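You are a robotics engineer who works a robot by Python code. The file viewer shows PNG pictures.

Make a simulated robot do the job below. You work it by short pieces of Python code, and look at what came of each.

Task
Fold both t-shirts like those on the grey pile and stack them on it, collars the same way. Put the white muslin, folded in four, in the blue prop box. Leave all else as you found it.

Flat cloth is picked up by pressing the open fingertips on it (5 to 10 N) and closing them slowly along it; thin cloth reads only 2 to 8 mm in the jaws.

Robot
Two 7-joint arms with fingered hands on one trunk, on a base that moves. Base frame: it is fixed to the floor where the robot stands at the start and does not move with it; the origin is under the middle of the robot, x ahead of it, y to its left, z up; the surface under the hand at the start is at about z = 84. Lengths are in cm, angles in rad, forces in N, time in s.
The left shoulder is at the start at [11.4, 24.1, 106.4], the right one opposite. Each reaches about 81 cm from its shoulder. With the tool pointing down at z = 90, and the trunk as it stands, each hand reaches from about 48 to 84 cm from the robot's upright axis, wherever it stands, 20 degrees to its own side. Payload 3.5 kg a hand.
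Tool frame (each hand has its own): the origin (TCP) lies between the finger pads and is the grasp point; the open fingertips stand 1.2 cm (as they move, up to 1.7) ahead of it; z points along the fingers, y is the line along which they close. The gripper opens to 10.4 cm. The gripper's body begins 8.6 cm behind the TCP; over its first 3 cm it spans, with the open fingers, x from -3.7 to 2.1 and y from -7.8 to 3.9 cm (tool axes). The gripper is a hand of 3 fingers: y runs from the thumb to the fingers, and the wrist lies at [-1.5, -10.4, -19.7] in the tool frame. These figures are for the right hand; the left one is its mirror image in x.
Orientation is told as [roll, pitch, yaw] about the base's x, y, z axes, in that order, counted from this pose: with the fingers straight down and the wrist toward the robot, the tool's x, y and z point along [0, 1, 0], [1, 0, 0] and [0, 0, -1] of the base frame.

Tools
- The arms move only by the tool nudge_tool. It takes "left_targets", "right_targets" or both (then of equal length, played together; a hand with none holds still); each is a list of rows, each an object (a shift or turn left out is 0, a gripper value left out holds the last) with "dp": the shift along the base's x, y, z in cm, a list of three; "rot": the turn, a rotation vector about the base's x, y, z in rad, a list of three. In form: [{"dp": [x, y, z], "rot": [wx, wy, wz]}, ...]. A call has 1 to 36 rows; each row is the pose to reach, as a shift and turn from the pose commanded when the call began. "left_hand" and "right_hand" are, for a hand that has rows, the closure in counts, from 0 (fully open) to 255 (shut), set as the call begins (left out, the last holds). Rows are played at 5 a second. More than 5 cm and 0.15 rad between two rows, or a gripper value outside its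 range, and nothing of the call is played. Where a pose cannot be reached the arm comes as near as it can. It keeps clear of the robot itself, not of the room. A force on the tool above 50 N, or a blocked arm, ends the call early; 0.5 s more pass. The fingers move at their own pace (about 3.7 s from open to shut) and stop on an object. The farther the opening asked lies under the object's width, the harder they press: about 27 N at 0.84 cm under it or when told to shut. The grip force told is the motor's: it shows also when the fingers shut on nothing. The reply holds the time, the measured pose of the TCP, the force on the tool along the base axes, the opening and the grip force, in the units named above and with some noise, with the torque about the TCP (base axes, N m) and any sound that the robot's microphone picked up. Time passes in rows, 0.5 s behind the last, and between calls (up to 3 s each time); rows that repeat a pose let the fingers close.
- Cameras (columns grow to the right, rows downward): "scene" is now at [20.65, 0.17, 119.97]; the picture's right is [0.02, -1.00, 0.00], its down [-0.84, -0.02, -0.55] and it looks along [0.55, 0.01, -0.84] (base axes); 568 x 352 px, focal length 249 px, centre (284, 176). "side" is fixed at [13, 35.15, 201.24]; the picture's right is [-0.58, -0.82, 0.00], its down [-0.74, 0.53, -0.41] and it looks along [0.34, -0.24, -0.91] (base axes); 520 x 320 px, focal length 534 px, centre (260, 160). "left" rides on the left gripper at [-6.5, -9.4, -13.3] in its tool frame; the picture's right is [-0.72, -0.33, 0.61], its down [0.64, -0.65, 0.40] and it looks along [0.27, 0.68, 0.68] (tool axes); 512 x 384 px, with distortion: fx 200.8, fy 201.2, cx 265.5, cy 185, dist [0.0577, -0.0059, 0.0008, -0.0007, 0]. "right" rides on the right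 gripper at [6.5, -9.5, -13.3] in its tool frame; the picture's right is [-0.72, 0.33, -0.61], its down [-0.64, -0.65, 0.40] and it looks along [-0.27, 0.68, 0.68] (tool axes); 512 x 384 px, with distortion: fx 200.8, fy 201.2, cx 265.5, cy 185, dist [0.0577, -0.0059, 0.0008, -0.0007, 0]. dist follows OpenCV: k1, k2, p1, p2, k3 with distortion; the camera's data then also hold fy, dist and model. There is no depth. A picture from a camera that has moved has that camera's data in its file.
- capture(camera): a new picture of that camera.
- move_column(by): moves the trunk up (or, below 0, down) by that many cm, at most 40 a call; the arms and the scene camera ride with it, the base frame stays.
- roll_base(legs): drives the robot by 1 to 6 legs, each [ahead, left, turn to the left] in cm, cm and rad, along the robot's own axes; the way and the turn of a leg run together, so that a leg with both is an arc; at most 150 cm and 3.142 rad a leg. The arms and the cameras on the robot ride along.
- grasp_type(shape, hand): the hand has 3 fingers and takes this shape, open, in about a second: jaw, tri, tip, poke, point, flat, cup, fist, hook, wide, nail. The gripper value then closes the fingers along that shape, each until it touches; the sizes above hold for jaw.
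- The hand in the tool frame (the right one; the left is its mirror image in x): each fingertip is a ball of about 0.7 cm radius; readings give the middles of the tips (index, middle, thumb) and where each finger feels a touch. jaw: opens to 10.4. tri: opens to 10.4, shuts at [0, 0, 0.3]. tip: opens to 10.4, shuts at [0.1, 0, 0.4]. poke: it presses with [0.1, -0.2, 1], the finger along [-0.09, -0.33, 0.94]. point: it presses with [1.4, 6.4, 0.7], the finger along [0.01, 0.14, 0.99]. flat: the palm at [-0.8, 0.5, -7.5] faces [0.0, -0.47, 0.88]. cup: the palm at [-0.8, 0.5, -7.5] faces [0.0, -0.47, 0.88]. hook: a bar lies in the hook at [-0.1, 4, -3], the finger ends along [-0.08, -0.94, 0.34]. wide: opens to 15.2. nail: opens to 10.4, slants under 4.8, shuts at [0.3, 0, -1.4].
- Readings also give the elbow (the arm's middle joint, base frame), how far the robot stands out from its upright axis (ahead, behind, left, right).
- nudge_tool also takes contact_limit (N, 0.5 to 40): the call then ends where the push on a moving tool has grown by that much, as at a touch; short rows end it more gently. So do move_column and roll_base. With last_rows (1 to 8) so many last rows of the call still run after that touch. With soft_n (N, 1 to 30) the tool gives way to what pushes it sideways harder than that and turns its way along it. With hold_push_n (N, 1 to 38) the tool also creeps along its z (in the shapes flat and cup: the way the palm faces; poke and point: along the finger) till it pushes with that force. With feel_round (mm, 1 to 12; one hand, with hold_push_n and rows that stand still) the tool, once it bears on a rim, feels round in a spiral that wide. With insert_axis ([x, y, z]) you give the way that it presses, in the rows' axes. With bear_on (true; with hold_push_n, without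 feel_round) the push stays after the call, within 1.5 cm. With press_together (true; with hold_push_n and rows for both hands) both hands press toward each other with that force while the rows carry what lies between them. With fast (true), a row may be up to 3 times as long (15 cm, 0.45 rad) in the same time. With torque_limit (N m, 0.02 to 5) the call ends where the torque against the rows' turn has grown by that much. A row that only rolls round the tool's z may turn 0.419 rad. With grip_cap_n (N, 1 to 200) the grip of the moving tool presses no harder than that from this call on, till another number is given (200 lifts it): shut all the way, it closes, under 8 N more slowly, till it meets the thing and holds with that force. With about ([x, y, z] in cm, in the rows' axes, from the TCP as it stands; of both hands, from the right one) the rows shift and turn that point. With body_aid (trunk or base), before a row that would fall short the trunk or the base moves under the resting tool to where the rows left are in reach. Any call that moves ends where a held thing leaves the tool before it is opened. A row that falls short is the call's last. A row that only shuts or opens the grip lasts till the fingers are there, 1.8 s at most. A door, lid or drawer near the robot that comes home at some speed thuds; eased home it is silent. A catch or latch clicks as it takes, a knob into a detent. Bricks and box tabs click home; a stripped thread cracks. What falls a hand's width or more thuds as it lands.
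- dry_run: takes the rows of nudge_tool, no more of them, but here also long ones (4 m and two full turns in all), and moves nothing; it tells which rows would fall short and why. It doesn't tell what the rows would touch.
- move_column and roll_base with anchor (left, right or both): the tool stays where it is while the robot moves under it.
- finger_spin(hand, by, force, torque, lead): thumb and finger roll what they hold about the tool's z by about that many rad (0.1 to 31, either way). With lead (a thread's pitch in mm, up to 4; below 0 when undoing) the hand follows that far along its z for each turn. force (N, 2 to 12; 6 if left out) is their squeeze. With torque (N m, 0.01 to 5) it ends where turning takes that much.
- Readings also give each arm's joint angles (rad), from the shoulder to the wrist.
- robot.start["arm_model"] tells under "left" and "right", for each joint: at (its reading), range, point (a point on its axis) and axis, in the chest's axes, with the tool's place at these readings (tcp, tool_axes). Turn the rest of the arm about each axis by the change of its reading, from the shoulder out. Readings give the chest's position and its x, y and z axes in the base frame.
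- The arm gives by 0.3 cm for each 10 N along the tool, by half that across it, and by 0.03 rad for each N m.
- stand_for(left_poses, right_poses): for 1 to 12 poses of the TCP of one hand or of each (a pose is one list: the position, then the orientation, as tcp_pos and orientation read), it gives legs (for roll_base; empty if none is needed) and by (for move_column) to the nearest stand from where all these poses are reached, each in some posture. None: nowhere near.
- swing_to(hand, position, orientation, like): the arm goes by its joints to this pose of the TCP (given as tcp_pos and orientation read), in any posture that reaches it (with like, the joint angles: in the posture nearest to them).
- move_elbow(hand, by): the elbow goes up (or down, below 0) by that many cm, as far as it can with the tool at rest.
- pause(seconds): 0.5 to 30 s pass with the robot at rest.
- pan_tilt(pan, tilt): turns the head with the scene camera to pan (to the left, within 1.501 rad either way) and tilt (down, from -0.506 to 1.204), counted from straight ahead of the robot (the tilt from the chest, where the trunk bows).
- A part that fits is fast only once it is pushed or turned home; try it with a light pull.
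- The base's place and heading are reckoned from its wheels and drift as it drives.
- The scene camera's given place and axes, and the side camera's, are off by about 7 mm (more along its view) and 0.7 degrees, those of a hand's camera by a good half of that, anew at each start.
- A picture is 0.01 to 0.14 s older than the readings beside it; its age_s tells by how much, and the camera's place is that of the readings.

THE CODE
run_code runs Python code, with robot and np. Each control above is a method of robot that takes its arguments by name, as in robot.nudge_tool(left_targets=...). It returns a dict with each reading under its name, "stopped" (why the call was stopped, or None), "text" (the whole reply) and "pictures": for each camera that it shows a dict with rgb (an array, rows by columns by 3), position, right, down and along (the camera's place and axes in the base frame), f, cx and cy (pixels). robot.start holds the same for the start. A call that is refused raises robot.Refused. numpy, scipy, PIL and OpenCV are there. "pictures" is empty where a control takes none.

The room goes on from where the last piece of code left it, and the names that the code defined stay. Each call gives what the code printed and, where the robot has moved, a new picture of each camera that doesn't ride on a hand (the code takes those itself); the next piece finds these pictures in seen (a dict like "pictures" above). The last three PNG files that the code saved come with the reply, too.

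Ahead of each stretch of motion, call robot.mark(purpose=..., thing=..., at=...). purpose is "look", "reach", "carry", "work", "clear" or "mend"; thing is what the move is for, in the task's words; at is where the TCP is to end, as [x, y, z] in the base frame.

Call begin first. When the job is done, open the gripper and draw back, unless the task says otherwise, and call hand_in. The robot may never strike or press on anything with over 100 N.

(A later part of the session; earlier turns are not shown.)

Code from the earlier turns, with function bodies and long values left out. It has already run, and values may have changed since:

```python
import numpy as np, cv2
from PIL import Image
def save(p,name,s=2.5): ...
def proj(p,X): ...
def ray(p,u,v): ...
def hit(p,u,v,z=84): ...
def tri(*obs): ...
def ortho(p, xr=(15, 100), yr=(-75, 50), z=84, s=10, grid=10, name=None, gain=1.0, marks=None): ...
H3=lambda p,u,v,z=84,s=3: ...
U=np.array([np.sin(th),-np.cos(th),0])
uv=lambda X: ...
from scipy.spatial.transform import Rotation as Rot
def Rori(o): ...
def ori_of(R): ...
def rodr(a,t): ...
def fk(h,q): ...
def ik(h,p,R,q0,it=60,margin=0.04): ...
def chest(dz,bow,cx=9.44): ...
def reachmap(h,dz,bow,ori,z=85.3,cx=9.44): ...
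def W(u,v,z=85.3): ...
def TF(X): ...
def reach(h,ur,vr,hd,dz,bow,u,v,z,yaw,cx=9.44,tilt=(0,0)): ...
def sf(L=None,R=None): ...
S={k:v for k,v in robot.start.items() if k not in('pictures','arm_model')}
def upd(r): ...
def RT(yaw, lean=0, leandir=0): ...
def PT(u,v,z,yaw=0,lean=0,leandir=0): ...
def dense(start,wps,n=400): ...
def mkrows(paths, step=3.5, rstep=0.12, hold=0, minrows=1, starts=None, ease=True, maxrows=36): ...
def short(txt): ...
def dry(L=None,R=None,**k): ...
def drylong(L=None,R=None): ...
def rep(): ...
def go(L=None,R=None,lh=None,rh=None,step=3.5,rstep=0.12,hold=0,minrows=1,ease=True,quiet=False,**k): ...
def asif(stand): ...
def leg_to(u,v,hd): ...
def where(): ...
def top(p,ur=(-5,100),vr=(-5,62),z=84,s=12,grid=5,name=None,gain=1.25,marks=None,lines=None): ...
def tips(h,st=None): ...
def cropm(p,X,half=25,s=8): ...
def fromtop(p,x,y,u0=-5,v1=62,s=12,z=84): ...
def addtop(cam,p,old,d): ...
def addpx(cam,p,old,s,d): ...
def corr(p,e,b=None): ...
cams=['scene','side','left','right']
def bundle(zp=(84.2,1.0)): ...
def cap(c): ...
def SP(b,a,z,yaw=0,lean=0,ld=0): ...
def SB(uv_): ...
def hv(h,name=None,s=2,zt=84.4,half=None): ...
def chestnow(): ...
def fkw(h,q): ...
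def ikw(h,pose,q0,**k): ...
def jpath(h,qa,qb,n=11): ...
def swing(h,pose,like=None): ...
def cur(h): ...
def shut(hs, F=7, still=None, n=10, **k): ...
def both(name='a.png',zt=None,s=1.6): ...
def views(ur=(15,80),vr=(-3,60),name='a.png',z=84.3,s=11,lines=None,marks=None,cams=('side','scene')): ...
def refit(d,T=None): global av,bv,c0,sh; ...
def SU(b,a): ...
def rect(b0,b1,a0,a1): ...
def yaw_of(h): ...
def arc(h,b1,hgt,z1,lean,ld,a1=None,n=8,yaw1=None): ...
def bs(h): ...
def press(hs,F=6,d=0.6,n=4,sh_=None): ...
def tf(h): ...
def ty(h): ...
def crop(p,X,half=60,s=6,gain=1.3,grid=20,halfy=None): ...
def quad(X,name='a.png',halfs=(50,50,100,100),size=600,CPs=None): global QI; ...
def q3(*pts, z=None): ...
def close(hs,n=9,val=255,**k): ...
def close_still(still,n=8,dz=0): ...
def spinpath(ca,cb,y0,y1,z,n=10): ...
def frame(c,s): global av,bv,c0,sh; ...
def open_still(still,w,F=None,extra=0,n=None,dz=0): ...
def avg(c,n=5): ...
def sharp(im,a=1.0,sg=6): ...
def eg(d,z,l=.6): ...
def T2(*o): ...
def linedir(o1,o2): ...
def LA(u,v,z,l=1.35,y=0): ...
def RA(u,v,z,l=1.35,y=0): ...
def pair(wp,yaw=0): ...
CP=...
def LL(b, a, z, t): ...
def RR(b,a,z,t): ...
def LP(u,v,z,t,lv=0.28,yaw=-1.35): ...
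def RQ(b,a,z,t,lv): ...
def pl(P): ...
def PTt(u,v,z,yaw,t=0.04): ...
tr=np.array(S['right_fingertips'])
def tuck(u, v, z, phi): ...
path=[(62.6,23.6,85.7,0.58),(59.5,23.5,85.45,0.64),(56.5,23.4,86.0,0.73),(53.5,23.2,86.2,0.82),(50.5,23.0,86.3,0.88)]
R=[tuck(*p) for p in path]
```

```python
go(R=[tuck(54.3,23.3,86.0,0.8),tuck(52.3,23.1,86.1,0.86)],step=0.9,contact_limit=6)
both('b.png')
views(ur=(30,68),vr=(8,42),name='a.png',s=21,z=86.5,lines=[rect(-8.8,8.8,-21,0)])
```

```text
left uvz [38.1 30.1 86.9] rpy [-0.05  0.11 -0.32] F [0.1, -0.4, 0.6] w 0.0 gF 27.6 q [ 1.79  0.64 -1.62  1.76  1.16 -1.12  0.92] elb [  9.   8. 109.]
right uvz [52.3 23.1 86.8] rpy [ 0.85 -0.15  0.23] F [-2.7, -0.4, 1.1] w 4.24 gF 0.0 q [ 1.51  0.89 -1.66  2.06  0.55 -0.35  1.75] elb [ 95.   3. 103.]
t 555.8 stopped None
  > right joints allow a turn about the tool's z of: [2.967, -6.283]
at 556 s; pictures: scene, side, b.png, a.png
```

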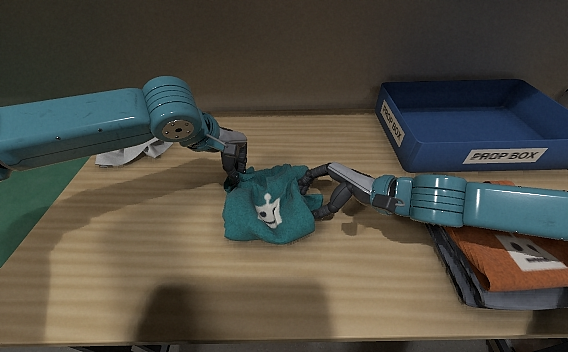

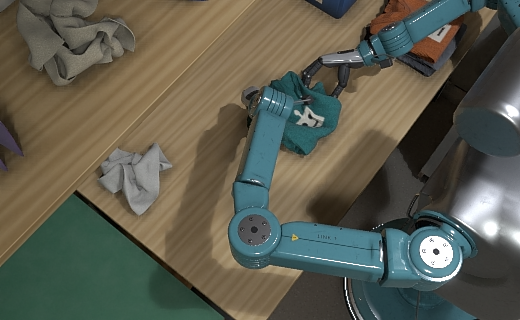

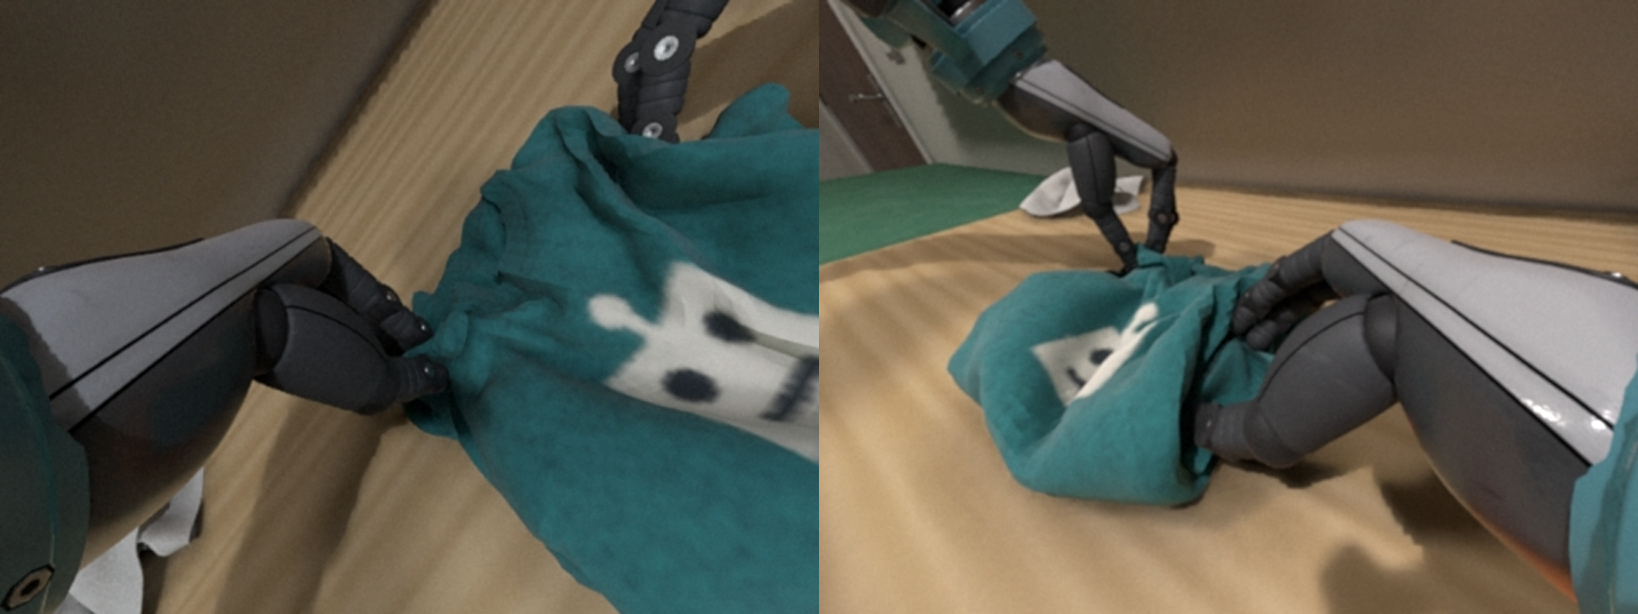

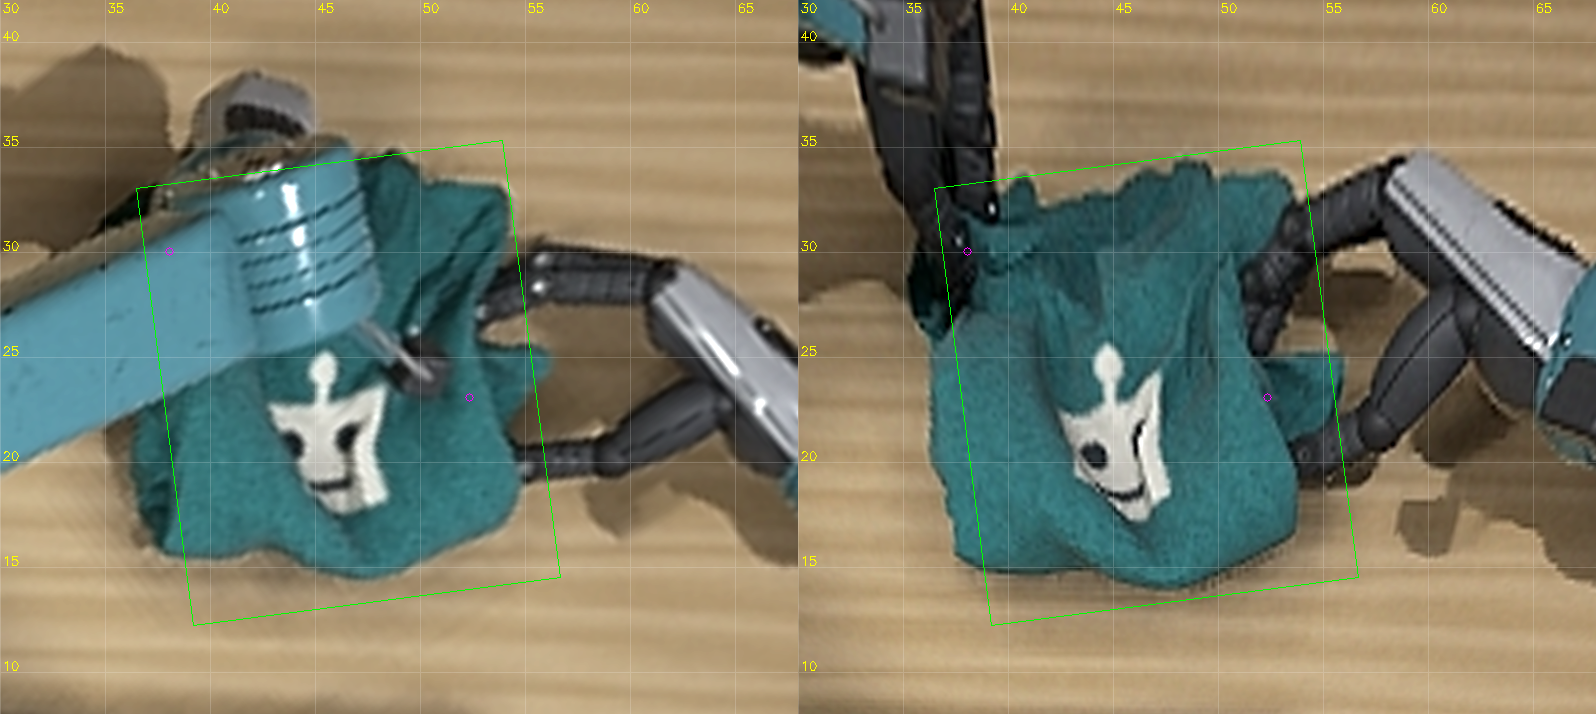

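```python
import inspect
print(where())
views((28,68),(5,45),'a.png',87,14,None) if False else None
```

```text
robot u,v,hd [ 49.1 -27.5] -0.001 chest [18.63, -25.86, 109.96] [0.9344, 0.2735, -0.2282] out [63.0, 24.0, 46.0, 52.0]
None
at 556 s; pictures: none, as the robot has not moved
```

```python
rep()
views((25,70),(3,48),'a.png',87,14)
hv('left','b.png',zt=87)
hv('right','c.png',zt=87)
```

```text
left uvz [38.1 30.1 86.9] rpy [-0.05  0.11 -0.32] F [0.1, -0.4, 0.6] w 0.0 gF 27.6 q [ 1.79  0.64 -1.62  1.76  1.16 -1.12  0.92] elb [  9.   8. 109.]
right uvz [52.3 23.1 86.8] rpy [ 0.85 -0.15  0.23] F [-2.7, -0.4, 1.1] w 4.24 gF 0.0 q [ 1.51  0.89 -1.66  2.06  0.55 -0.35  1.75] elb [ 95.   3. 103.]
t 555.8 stopped None
  > right joints allow a turn about the tool's z of: [2.967, -6.283]
at 556 s; pictures: a.png, b.png, c.png
```

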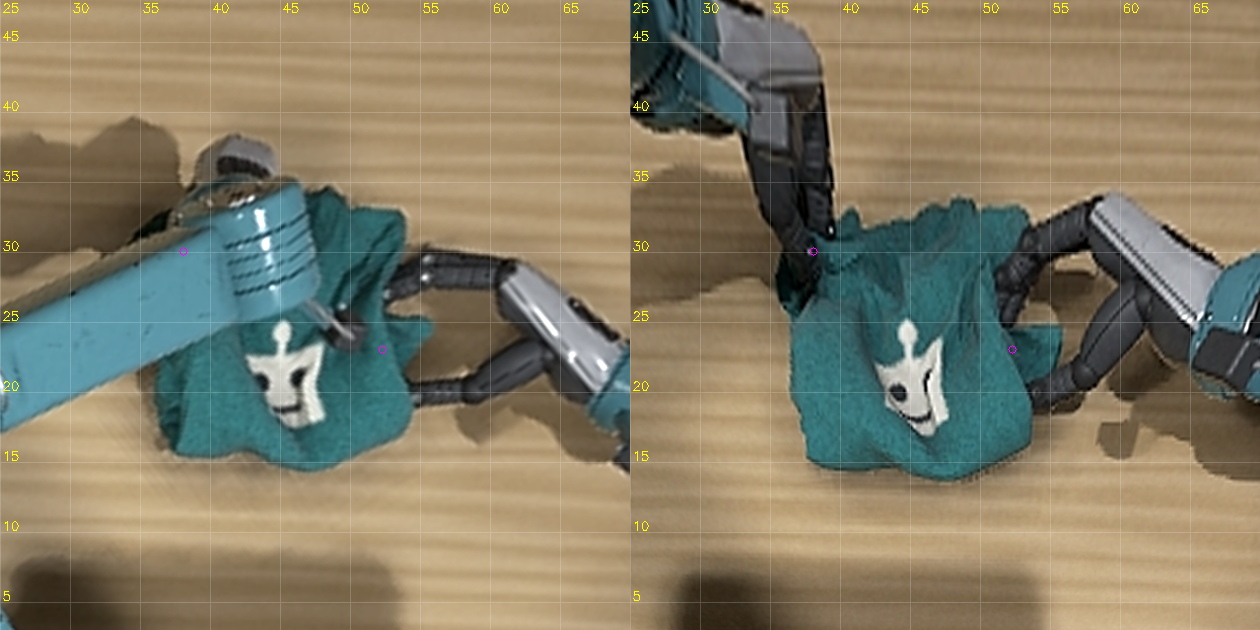

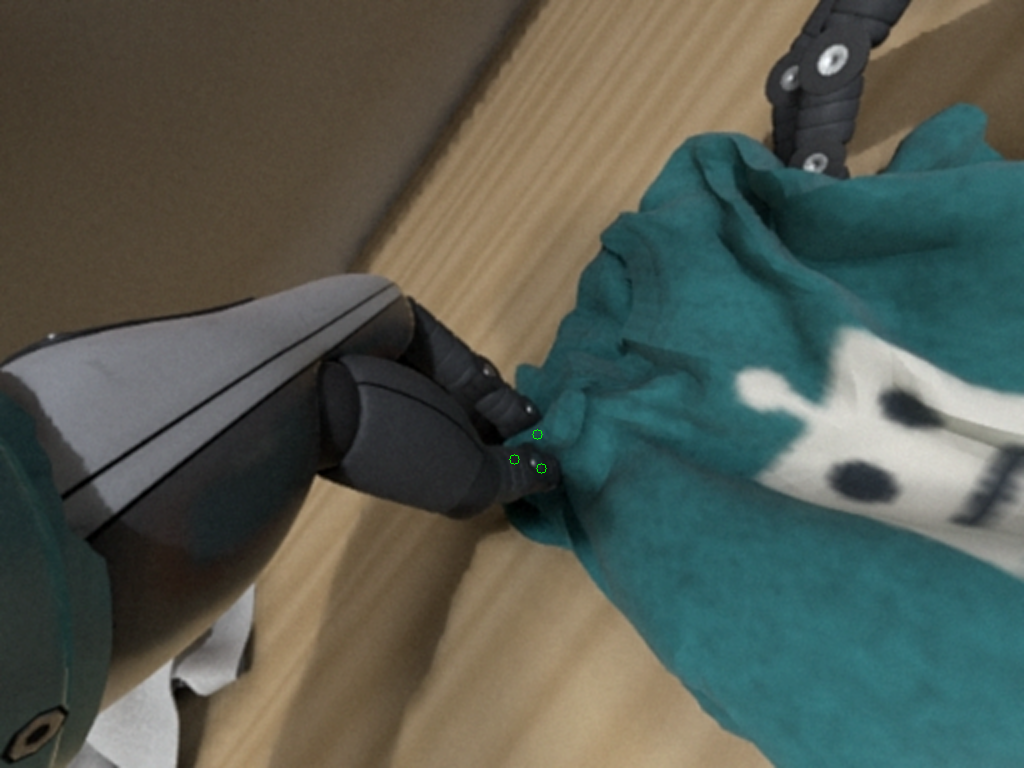

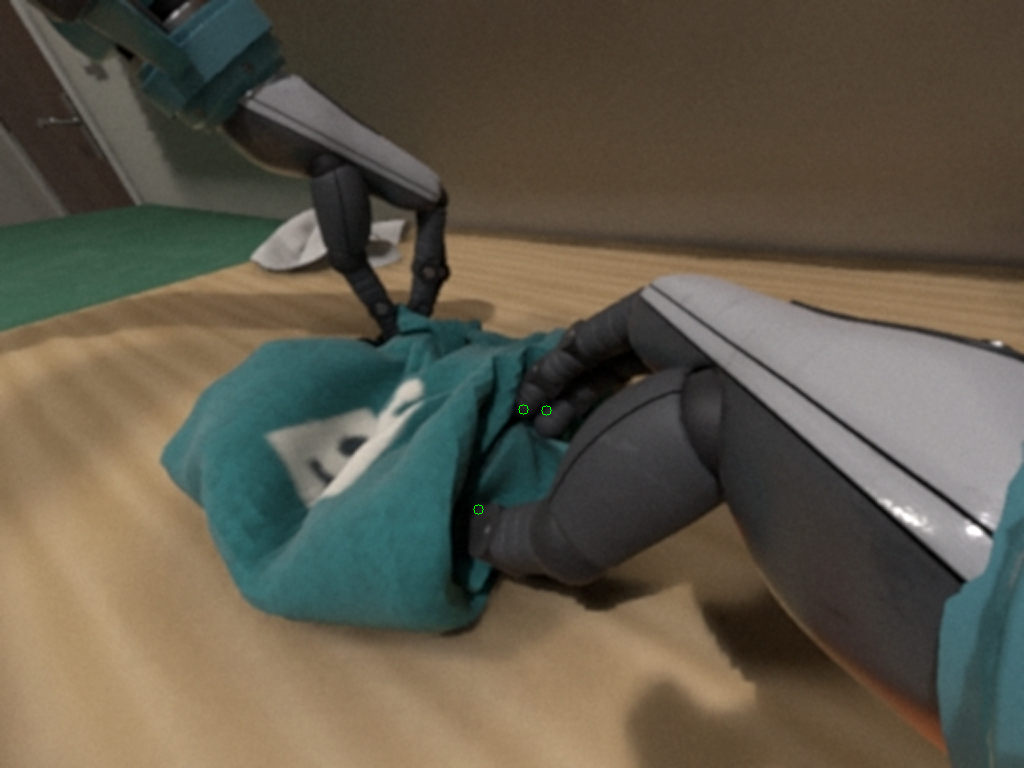

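```python
both('a.png')
views((28,100),(-3,45),'b.png',88,9)
```

```text
at 556 s; pictures: a.png, b.png
```

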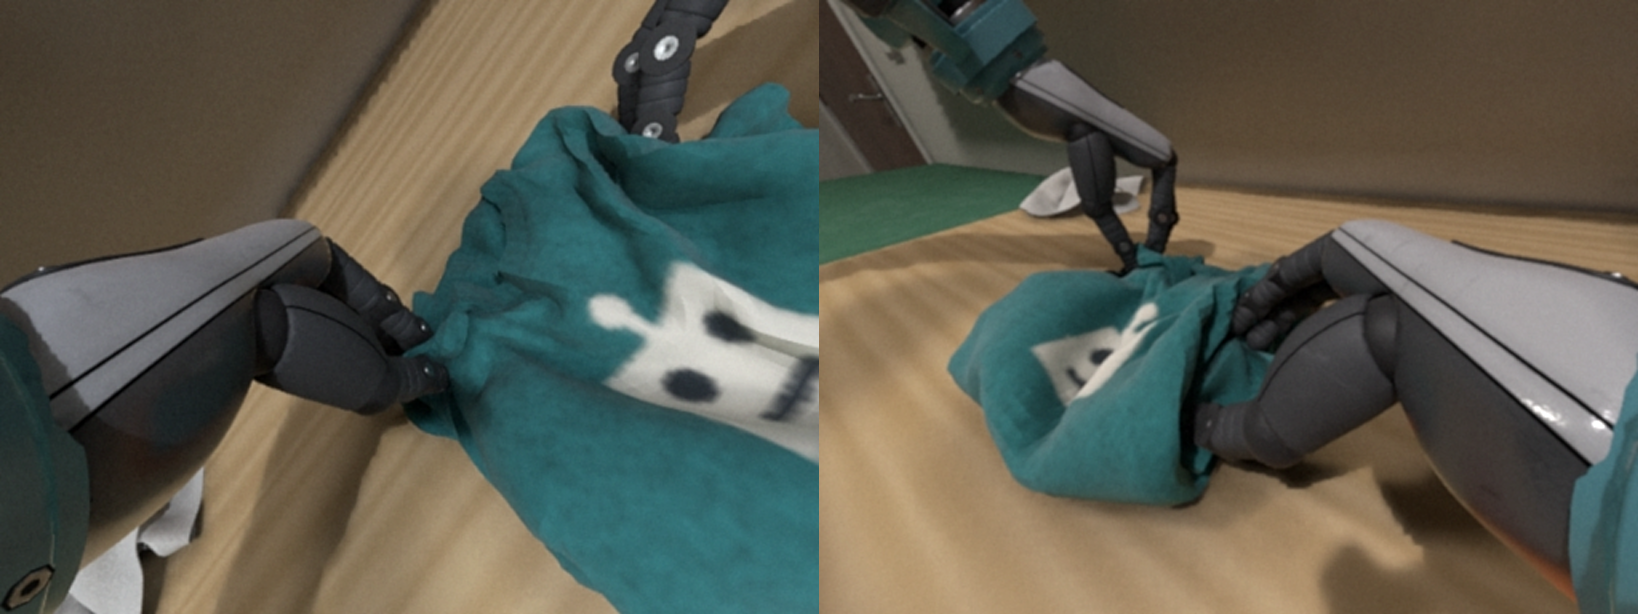

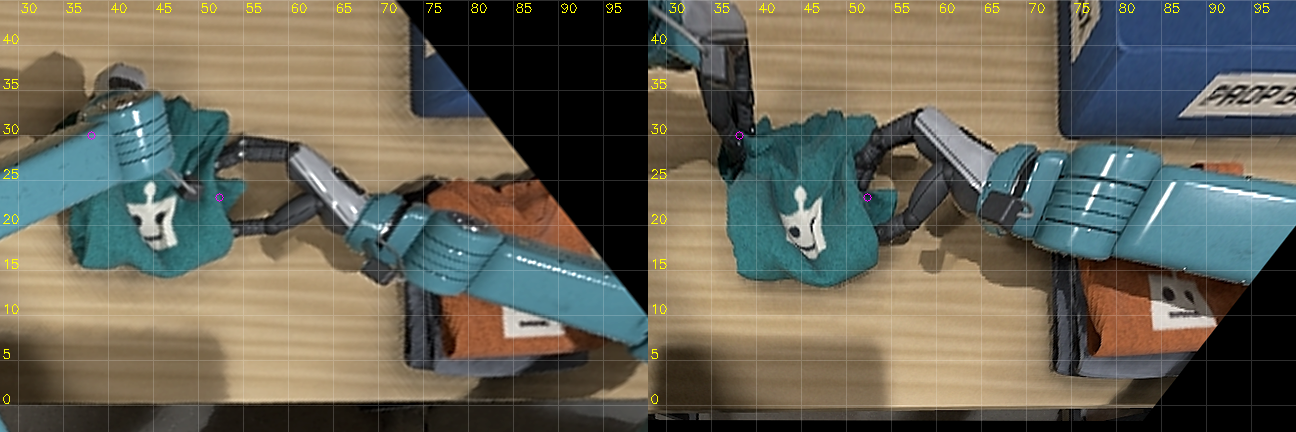

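```python
R=[tuck(56.5,23.4,87.0,0.76),tuck(58.5,24.5,90.5,0.55),PT(55.5,31.5,95,0.32,0.3,np.pi)]
print(dry(R=R))
robot.mark(purpose='mend',thing='teal t-shirt, right shoulder',at=[float(x) for x in R[-1][0]])
go(R=R,rh=130)
views((25,70),(3,48),'a.png',87,14)
both('b.png')
```

```text
10 rows: every row is in reach
{'stopped': None, 'text': 'every row is in reach\nright fingertips at the last pose, as now bent (base frame): [[71.2, -15.6, 93.8], [72.2, -17.0, 93.7], [67.0, -19.4, 95.5]]', 'every row is in reach': '', 'right fingertips at the last pose, as now bent (base frame)': [[71.2, -15.6, 93.8], [72.2, -17.0, 93.7], [67.0, -19.4, 95.5]], 'pictures': {}}
left uvz [38.1 30.1 86.9] rpy [-0.05  0.11 -0.32] F [0.5, -0.3, 0.9] w 0.0 gF 27.4 q [ 1.79  0.64 -1.62  1.76  1.16 -1.12  0.92] elb [  9.   8. 109.]
right uvz [55.5 31.5 95. ] rpy [0.09 0.29 0.33] F [0.5, -0.1, 0.9] w 5.06 gF 0.1 q [ 2.23  0.33 -2.02  1.39  1.88 -1.04  0.68] elb [ 80.  10. 121.]
t 558.2 stopped None
  > right joints allow a turn about the tool's z of: [1.571, -1.222]
at 558 s; pictures: scene, side, a.png, b.png
```

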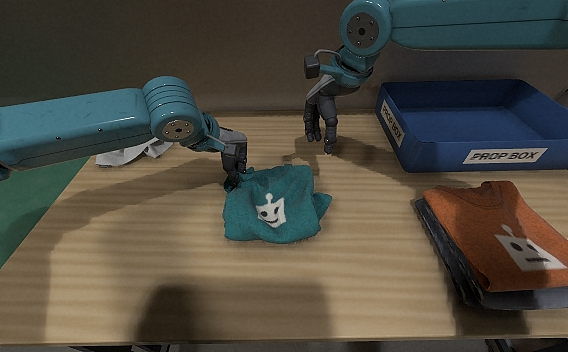

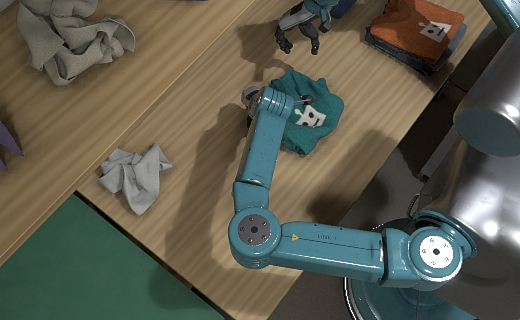

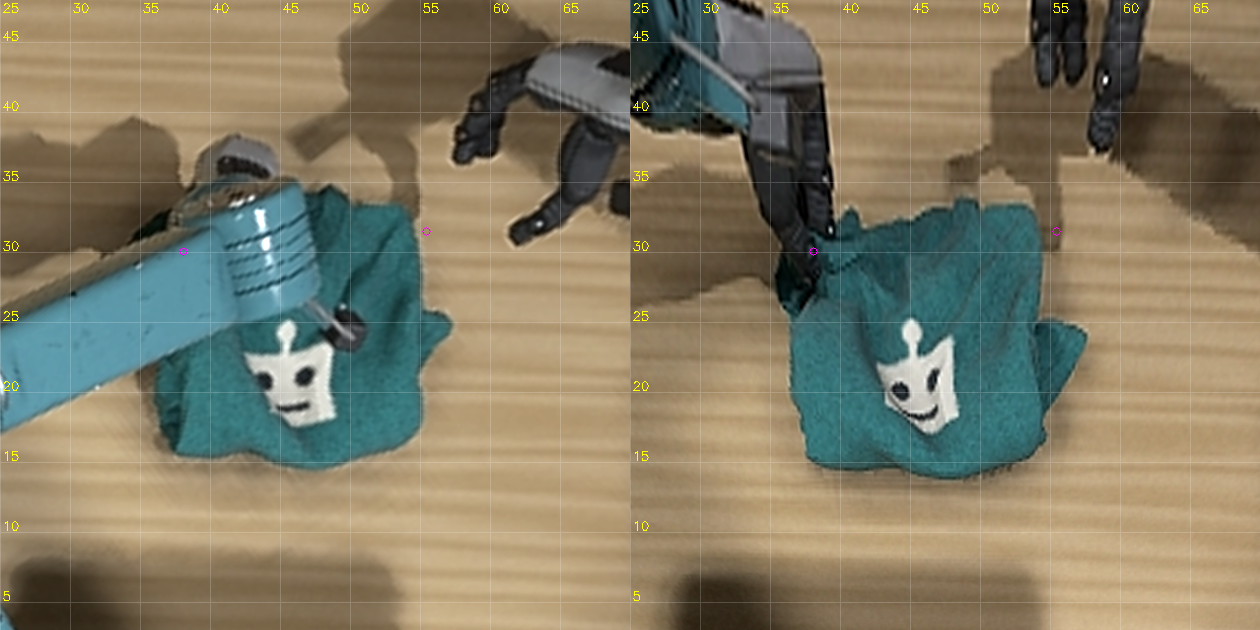

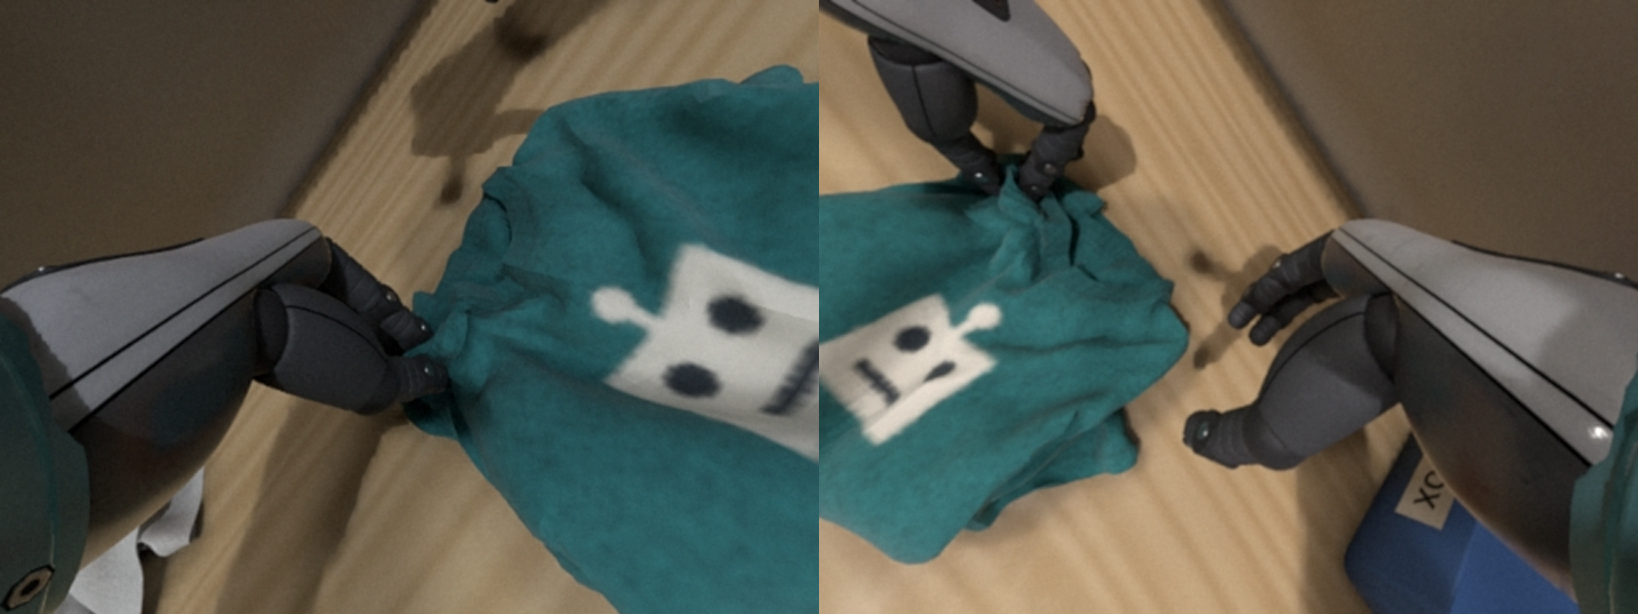

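```python
CP={c:avg(c,3) for c in cams}
quad(W(54,28,86.5),'a.png',halfs=(35,45,70,90),size=600)
print(TF(np.array(CP['left']['position'])),TF(np.array(CP['right']['position'])))
```

```text
[ 41.25127851  20.33917166 101.45328021] [ 52.14445648  25.40023206 110.66392661]
at 558 s; pictures: a.png
```

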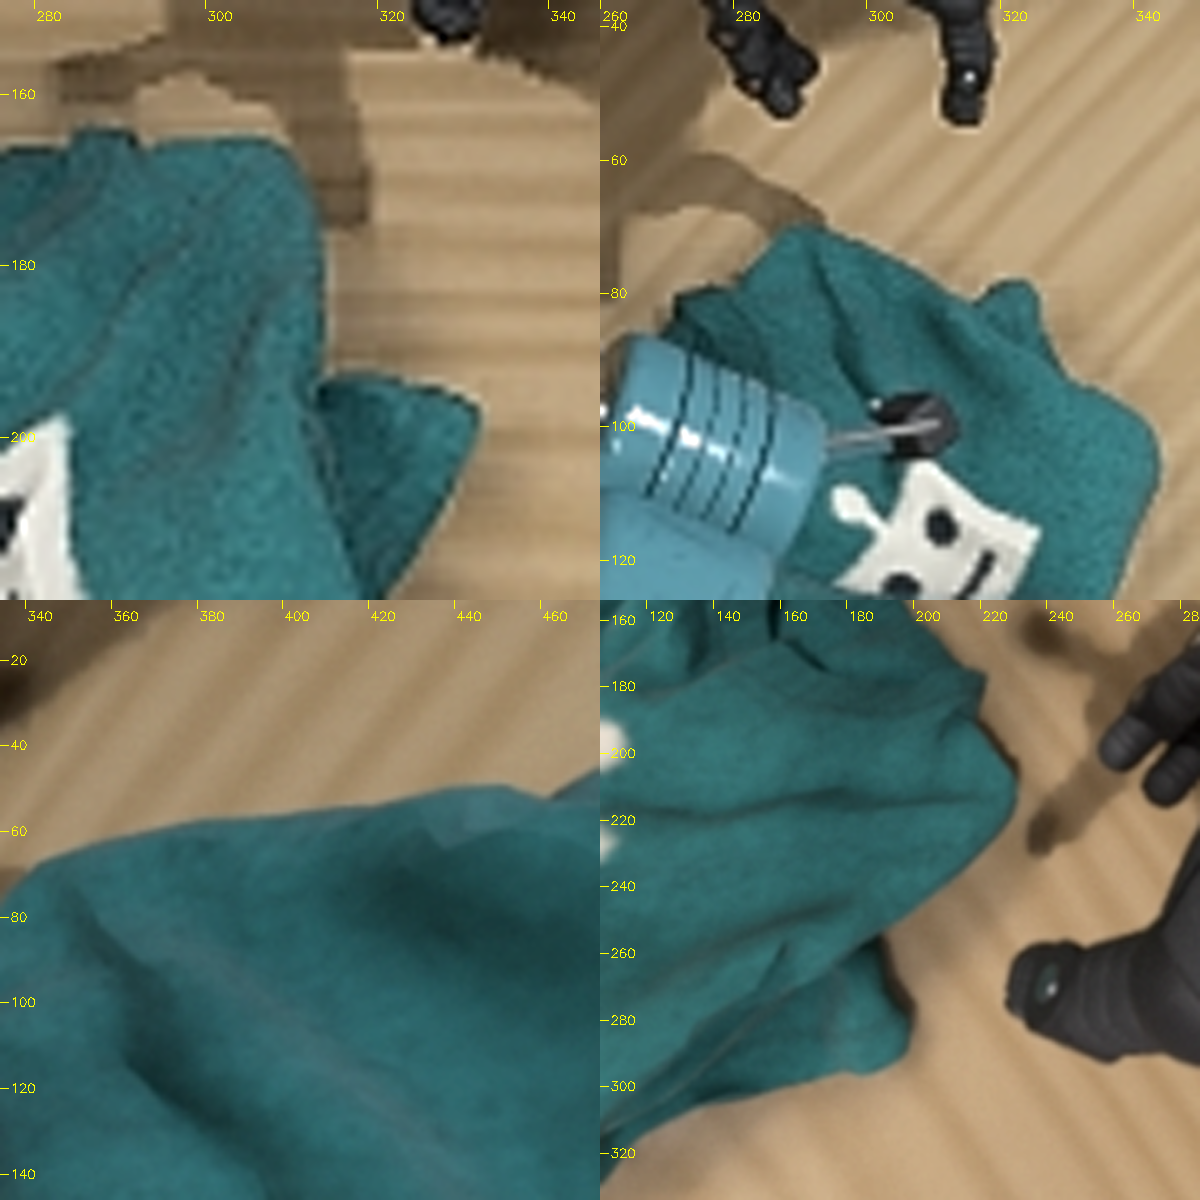

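```python
print('cuff',q3((478,408),(1028,285),(908,1045)))
print('shoulder',q3((292,152),(800,230),(35,868),(1015,790)))
print('shoulder2',q3((292,152),(800,230),(1015,790)))
print('edge',q3((318,400),(1000,315),(780,990)))
print(tr)
```

```text
cuff (array([58.1, 25.5, 85.2]), array([0.07, 0.36, 0.3 ]))
shoulder (array([53.6, 32.9, 87.2]), array([0.35, 0.13, 0.2 , 0.33]))
shoulder2 (array([53.7, 32.9, 87.1]), array([0.28, 0.11, 0.38]))
edge (array([54. , 24. , 88.2]), array([0.56, 0.68, 0.3 ]))
[[ 0.63  2.88  0.37]
 [-1.09  2.87  0.43]
 [ 0.   -2.99  0.31]]
at 558 s; pictures: none, as the robot has not moved
```

```python
pL=cur('left')
yw=-0.45
L=[pL,pL,PT(38.3,30.6,91.5,-0.35,0.2,np.pi),PT(45,32,93,-0.4,0.3,np.pi+yw),PT(52.4,32.4,92,yw,0.33,np.pi+yw),PT(52.4,32.4,89.6,yw,0.33,np.pi+yw)]
R=[PT(57,30,94.5,0.28,0.25,2.6),PT(58.5,28,93.5,0.2,0.3,2.0),tuck(59.5,25.5,91.5,0.5),tuck(59,24.5,89.5,0.62),tuck(58,24.3,88,0.65),tuck(57.3,24.2,87,0.65)]
print(dry(L,R,step=2.5))
```

```text
15 rows: every row is in reach
{'stopped': None, 'text': 'every row is in reach\nleft fingertips at the last pose, as now bent (base frame): [[69.5, -15.1, 88.9], [69.5, -13.6, 89.1], [68.3, -14.4, 89.5]]\nright fingertips at the last pose, as now bent (base frame): [[65.2, -19.0, 88.1], [66.0, -20.1, 87.1], [60.0, -22.9, 86.9]]', 'every row is in reach': '', 'left fingertips at the last pose, as now bent (base frame)': [[69.5, -15.1, 88.9], [69.5, -13.6, 89.1], [68.3, -14.4, 89.5]], 'right fingertips at the last pose, as now bent (base frame)': [[65.2, -19.0, 88.1], [66.0, -20.1, 87.1], [60.0, -22.9, 86.9]], 'pictures': {}}
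at 558 s; pictures: scene, side
```

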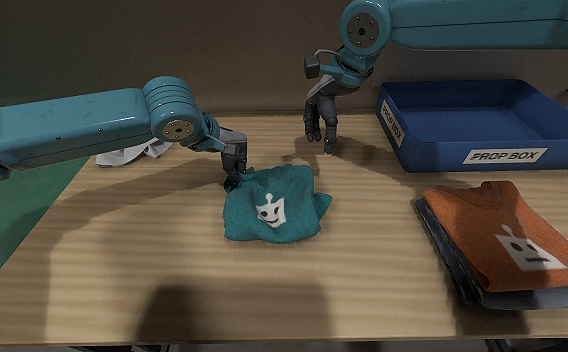

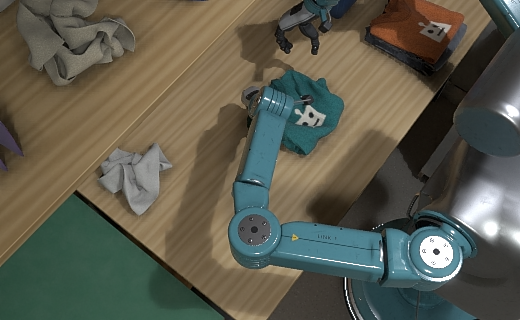

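```python
robot.mark(purpose='mend',thing='teal t-shirt, right shoulder and cuff',at=[float(x) for x in L[-1][0]])
go(L,R,lh=130,rh=160,step=2.5)
print(tips('left'),tips('right'))
CP={c:avg(c,2) for c in cams}
both('b.png',zt=85)
views((30,70),(8,42),'a.png',87,15)
```

```text
left uvz [52.3 32.4 89.6] rpy [-0.    0.34 -0.45] F [0.0, -1.6, 0.3] w 5.04 gF 0.1 q [ 1.84  0.   -1.57  1.    1.44 -1.34  0.56] elb [ 28.  13. 111.]
right uvz [57.  24.2 87.6] rpy [ 0.65 -0.13  0.27] F [-2.1, -0.5, 1.1] w 3.95 gF 0.0 q [ 1.87  0.94 -1.96  2.08  0.78 -0.36  1.58] elb [ 96.   2. 110.]
t 562.2 stopped None
  > left joints allow a turn about the tool's z of: [0.698, -0.873]
  > right joints allow a turn about the tool's z of: [1.745, -3.84]
[[ 72.1600992  -15.54302761  88.08646006]
 [ 72.46619191 -13.85033759  88.08924005]
 [ 66.15163299 -13.86715953  90.43269107]] [[ 64.65293577 -19.2703025   88.01759888]
 [ 65.43685582 -20.28289598  86.99128323]
 [ 60.40716055 -22.47535181  87.03005055]]
at 562 s; pictures: scene, side, b.png, a.png
```

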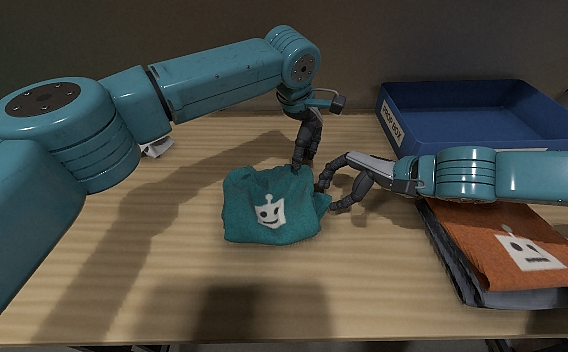

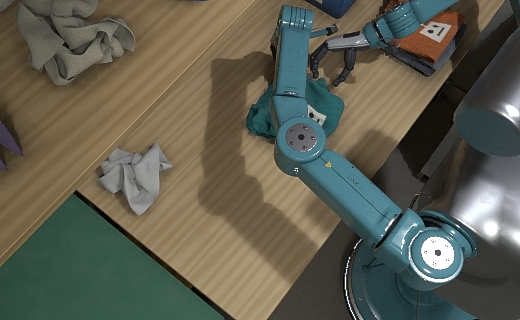

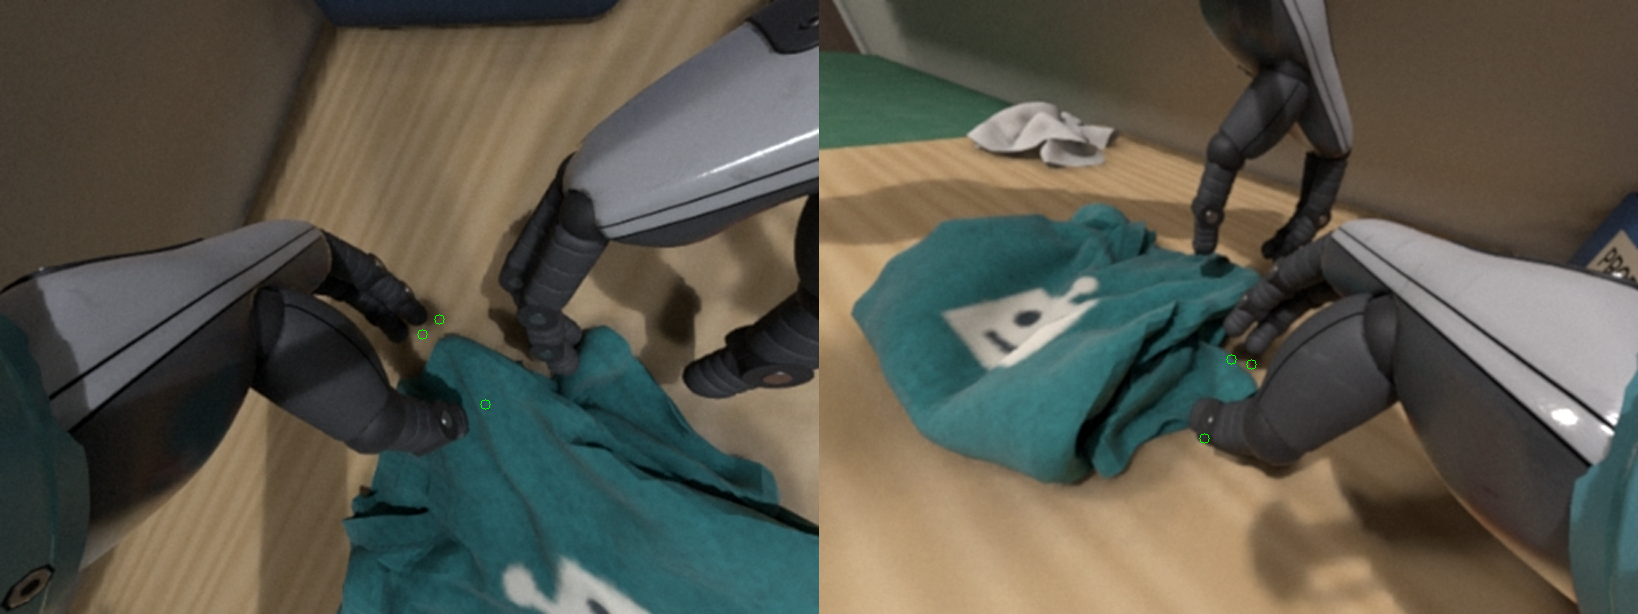

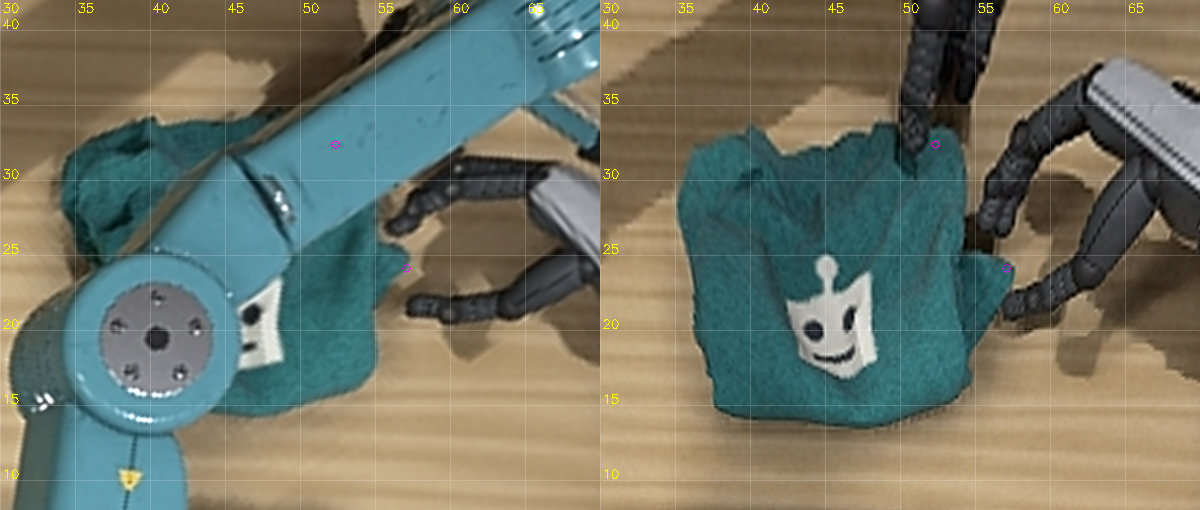

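```python
L=[PT(52.4,32.1,87.9,yw,0.33,np.pi+yw)]
tr=np.array([[0.63,2.35,0.37],[-1.09,2.35,0.43],[0,-2.45,0.31]])
R=[tuck(56.0,24.2,84.95,0.65)]
go(L,R,step=1.2,contact_limit=6)
print([TF(t).round(1) for t in tips('right')],[TF(t).round(1) for t in tips('left')])
both('b.png',zt=85)
```

```text
left uvz [52.4 32.1 87.9] rpy [-0.    0.33 -0.45] F [0.2, -1.2, 1.0] w 5.04 gF 0.0 q [ 1.83  0.02 -1.61  1.05  1.44 -1.28  0.6 ] elb [ 27.  13. 110.]
right uvz [55.9 24.1 85.5] rpy [ 0.63 -0.15  0.3 ] F [-2.6, -0.4, 3.5] w 3.95 gF 0.0 q [ 1.78  0.9  -1.92  2.05  0.67 -0.36  1.6 ] elb [ 95.   3. 108.]
t 563.6 stopped None
  > right_touch: [-, -, [-0.51, -2.9, 1.07]]
  > left joints allow a turn about the tool's z of: [0.873, -0.873]
  > right joints allow a turn about the tool's z of: [1.571, -3.665]
[array([54.4, 26.4, 86.1]), array([55.6, 26.9, 85.1]), array([56.4, 21.5, 85. ])] [array([54.3, 34.4, 86.4]), array([52.8, 35.2, 86.4]), array([51. , 29.1, 88.7])]
at 564 s; pictures: scene, side, b.png
```

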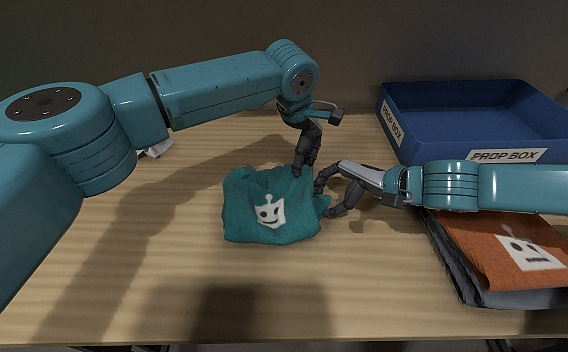

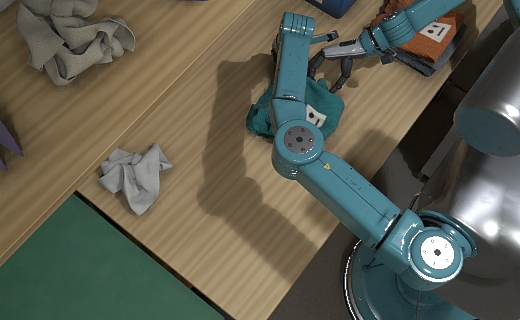

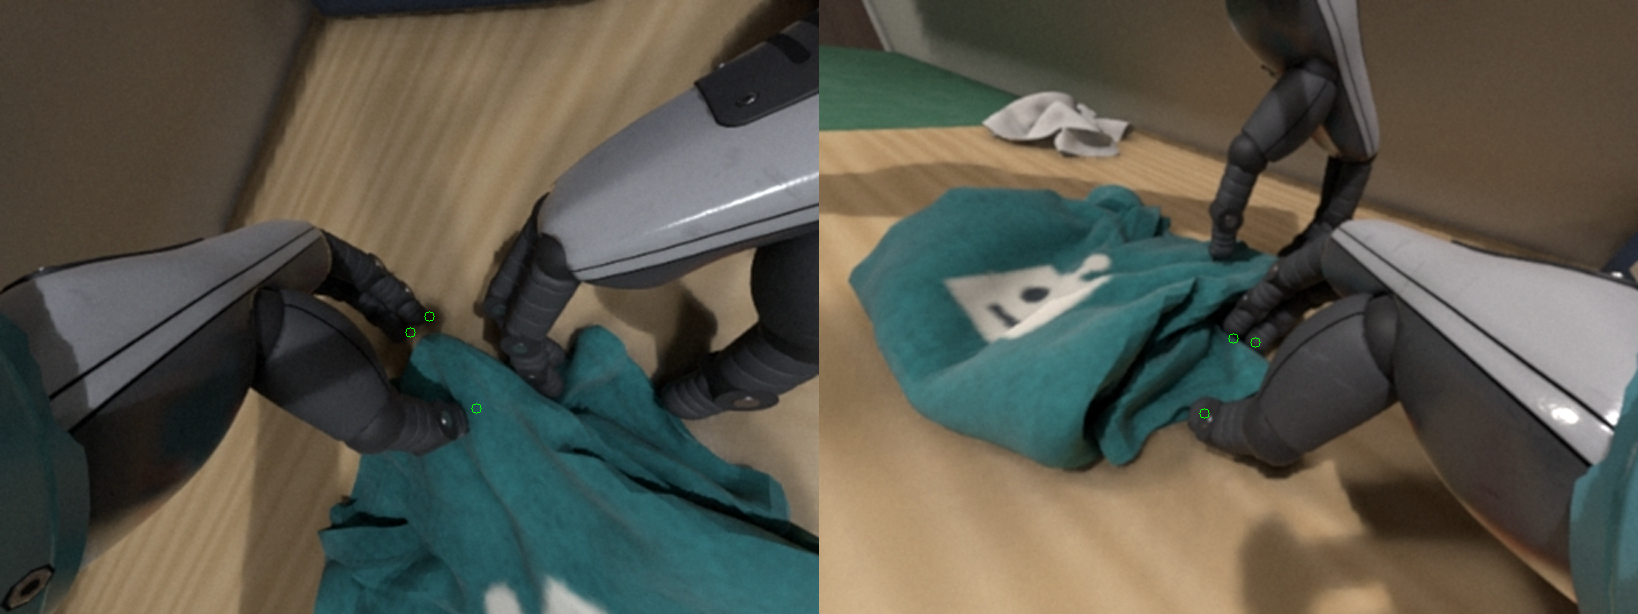

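```python
pR=cur('right')
L=[PT(52.3,31.9,86.9,yw,0.33,np.pi+yw)]
R=[(pR[0]+0.4*np.array([U[0],U[1],0])+np.array([0,0,0.1]),pR[1])]
go(L,R,lh=255,rh=255,minrows=6,hold=4)
both('b.png',zt=85)
```

```text
left uvz [52.3 31.9 86.9] rpy [-0.    0.33 -0.45] F [0.1, -0.7, 1.3] w 0.0 gF 27.3 q [ 1.81  0.03 -1.62  1.06  1.43 -1.27  0.61] elb [ 27.  13. 110.]
right uvz [56.3 24.2 85.6] rpy [ 0.63 -0.16  0.3 ] F [-1.1, 1.7, 4.5] w 0.0 gF 27.1 q [ 1.79  0.92 -1.92  2.05  0.68 -0.35  1.59] elb [ 95.   3. 108.]
t 566.1 stopped None
  > left_mean force: [0.1, -0.65, 1.09]
  > right_mean force: [-1.17, 1.3, 4.72]
  > right_touch: [-, [-1.54, 0.14, 1.2], -]
  > left joints allow a turn about the tool's z of: [0.873, -1.047]
  > right joints allow a turn about the tool's z of: [1.571, -3.84]
at 567 s; pictures: scene, side, b.png
```

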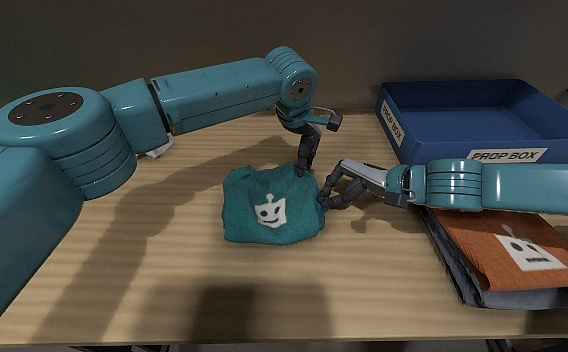

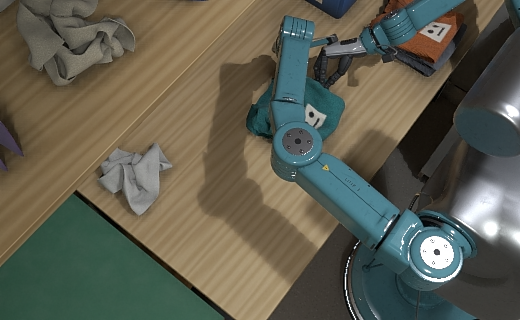

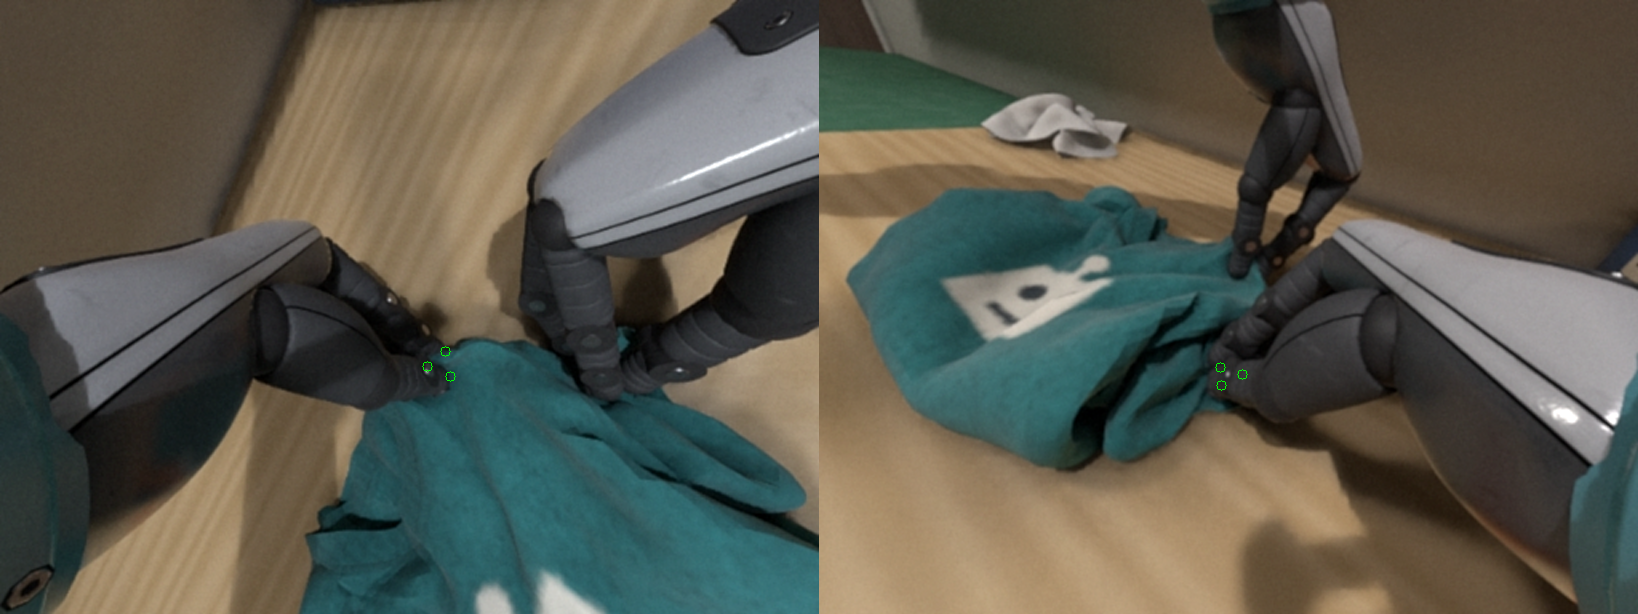

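```python
pR=cur('right')
L=[PT(52.0,31.6,90,yw,0.33,np.pi+yw),PT(49.8,29.2,95.5,yw,0.25,np.pi+yw-0.3)]
R=[(W(56.5,24.4,87),pR[1]),(W(55.8,24.8,88.5),pR[1])]
go(L,R,step=1.6)
both('b.png',zt=85)
```

```text
left uvz [49.8 29.2 95.5] rpy [ 0.08  0.24 -0.43] F [0.1, -1.4, 0.5] w 0.0 gF 26.8 q [ 1.99  0.18 -1.58  1.4   1.41 -1.39  0.77] elb [ 22.  12. 115.]
right uvz [55.8 24.7 88.6] rpy [ 0.63 -0.15  0.3 ] F [-2.5, -0.7, 0.2] w 0.0 gF 12.8 q [ 1.92  0.89 -1.99  2.06  0.78 -0.35  1.58] elb [ 95.   3. 111.]
t 570.2 stopped None
  > left joints allow a turn about the tool's z of: [1.396, -1.396]
  > right joints allow a turn about the tool's z of: [2.967, -6.283]
at 570 s; pictures: scene, side, b.png
```

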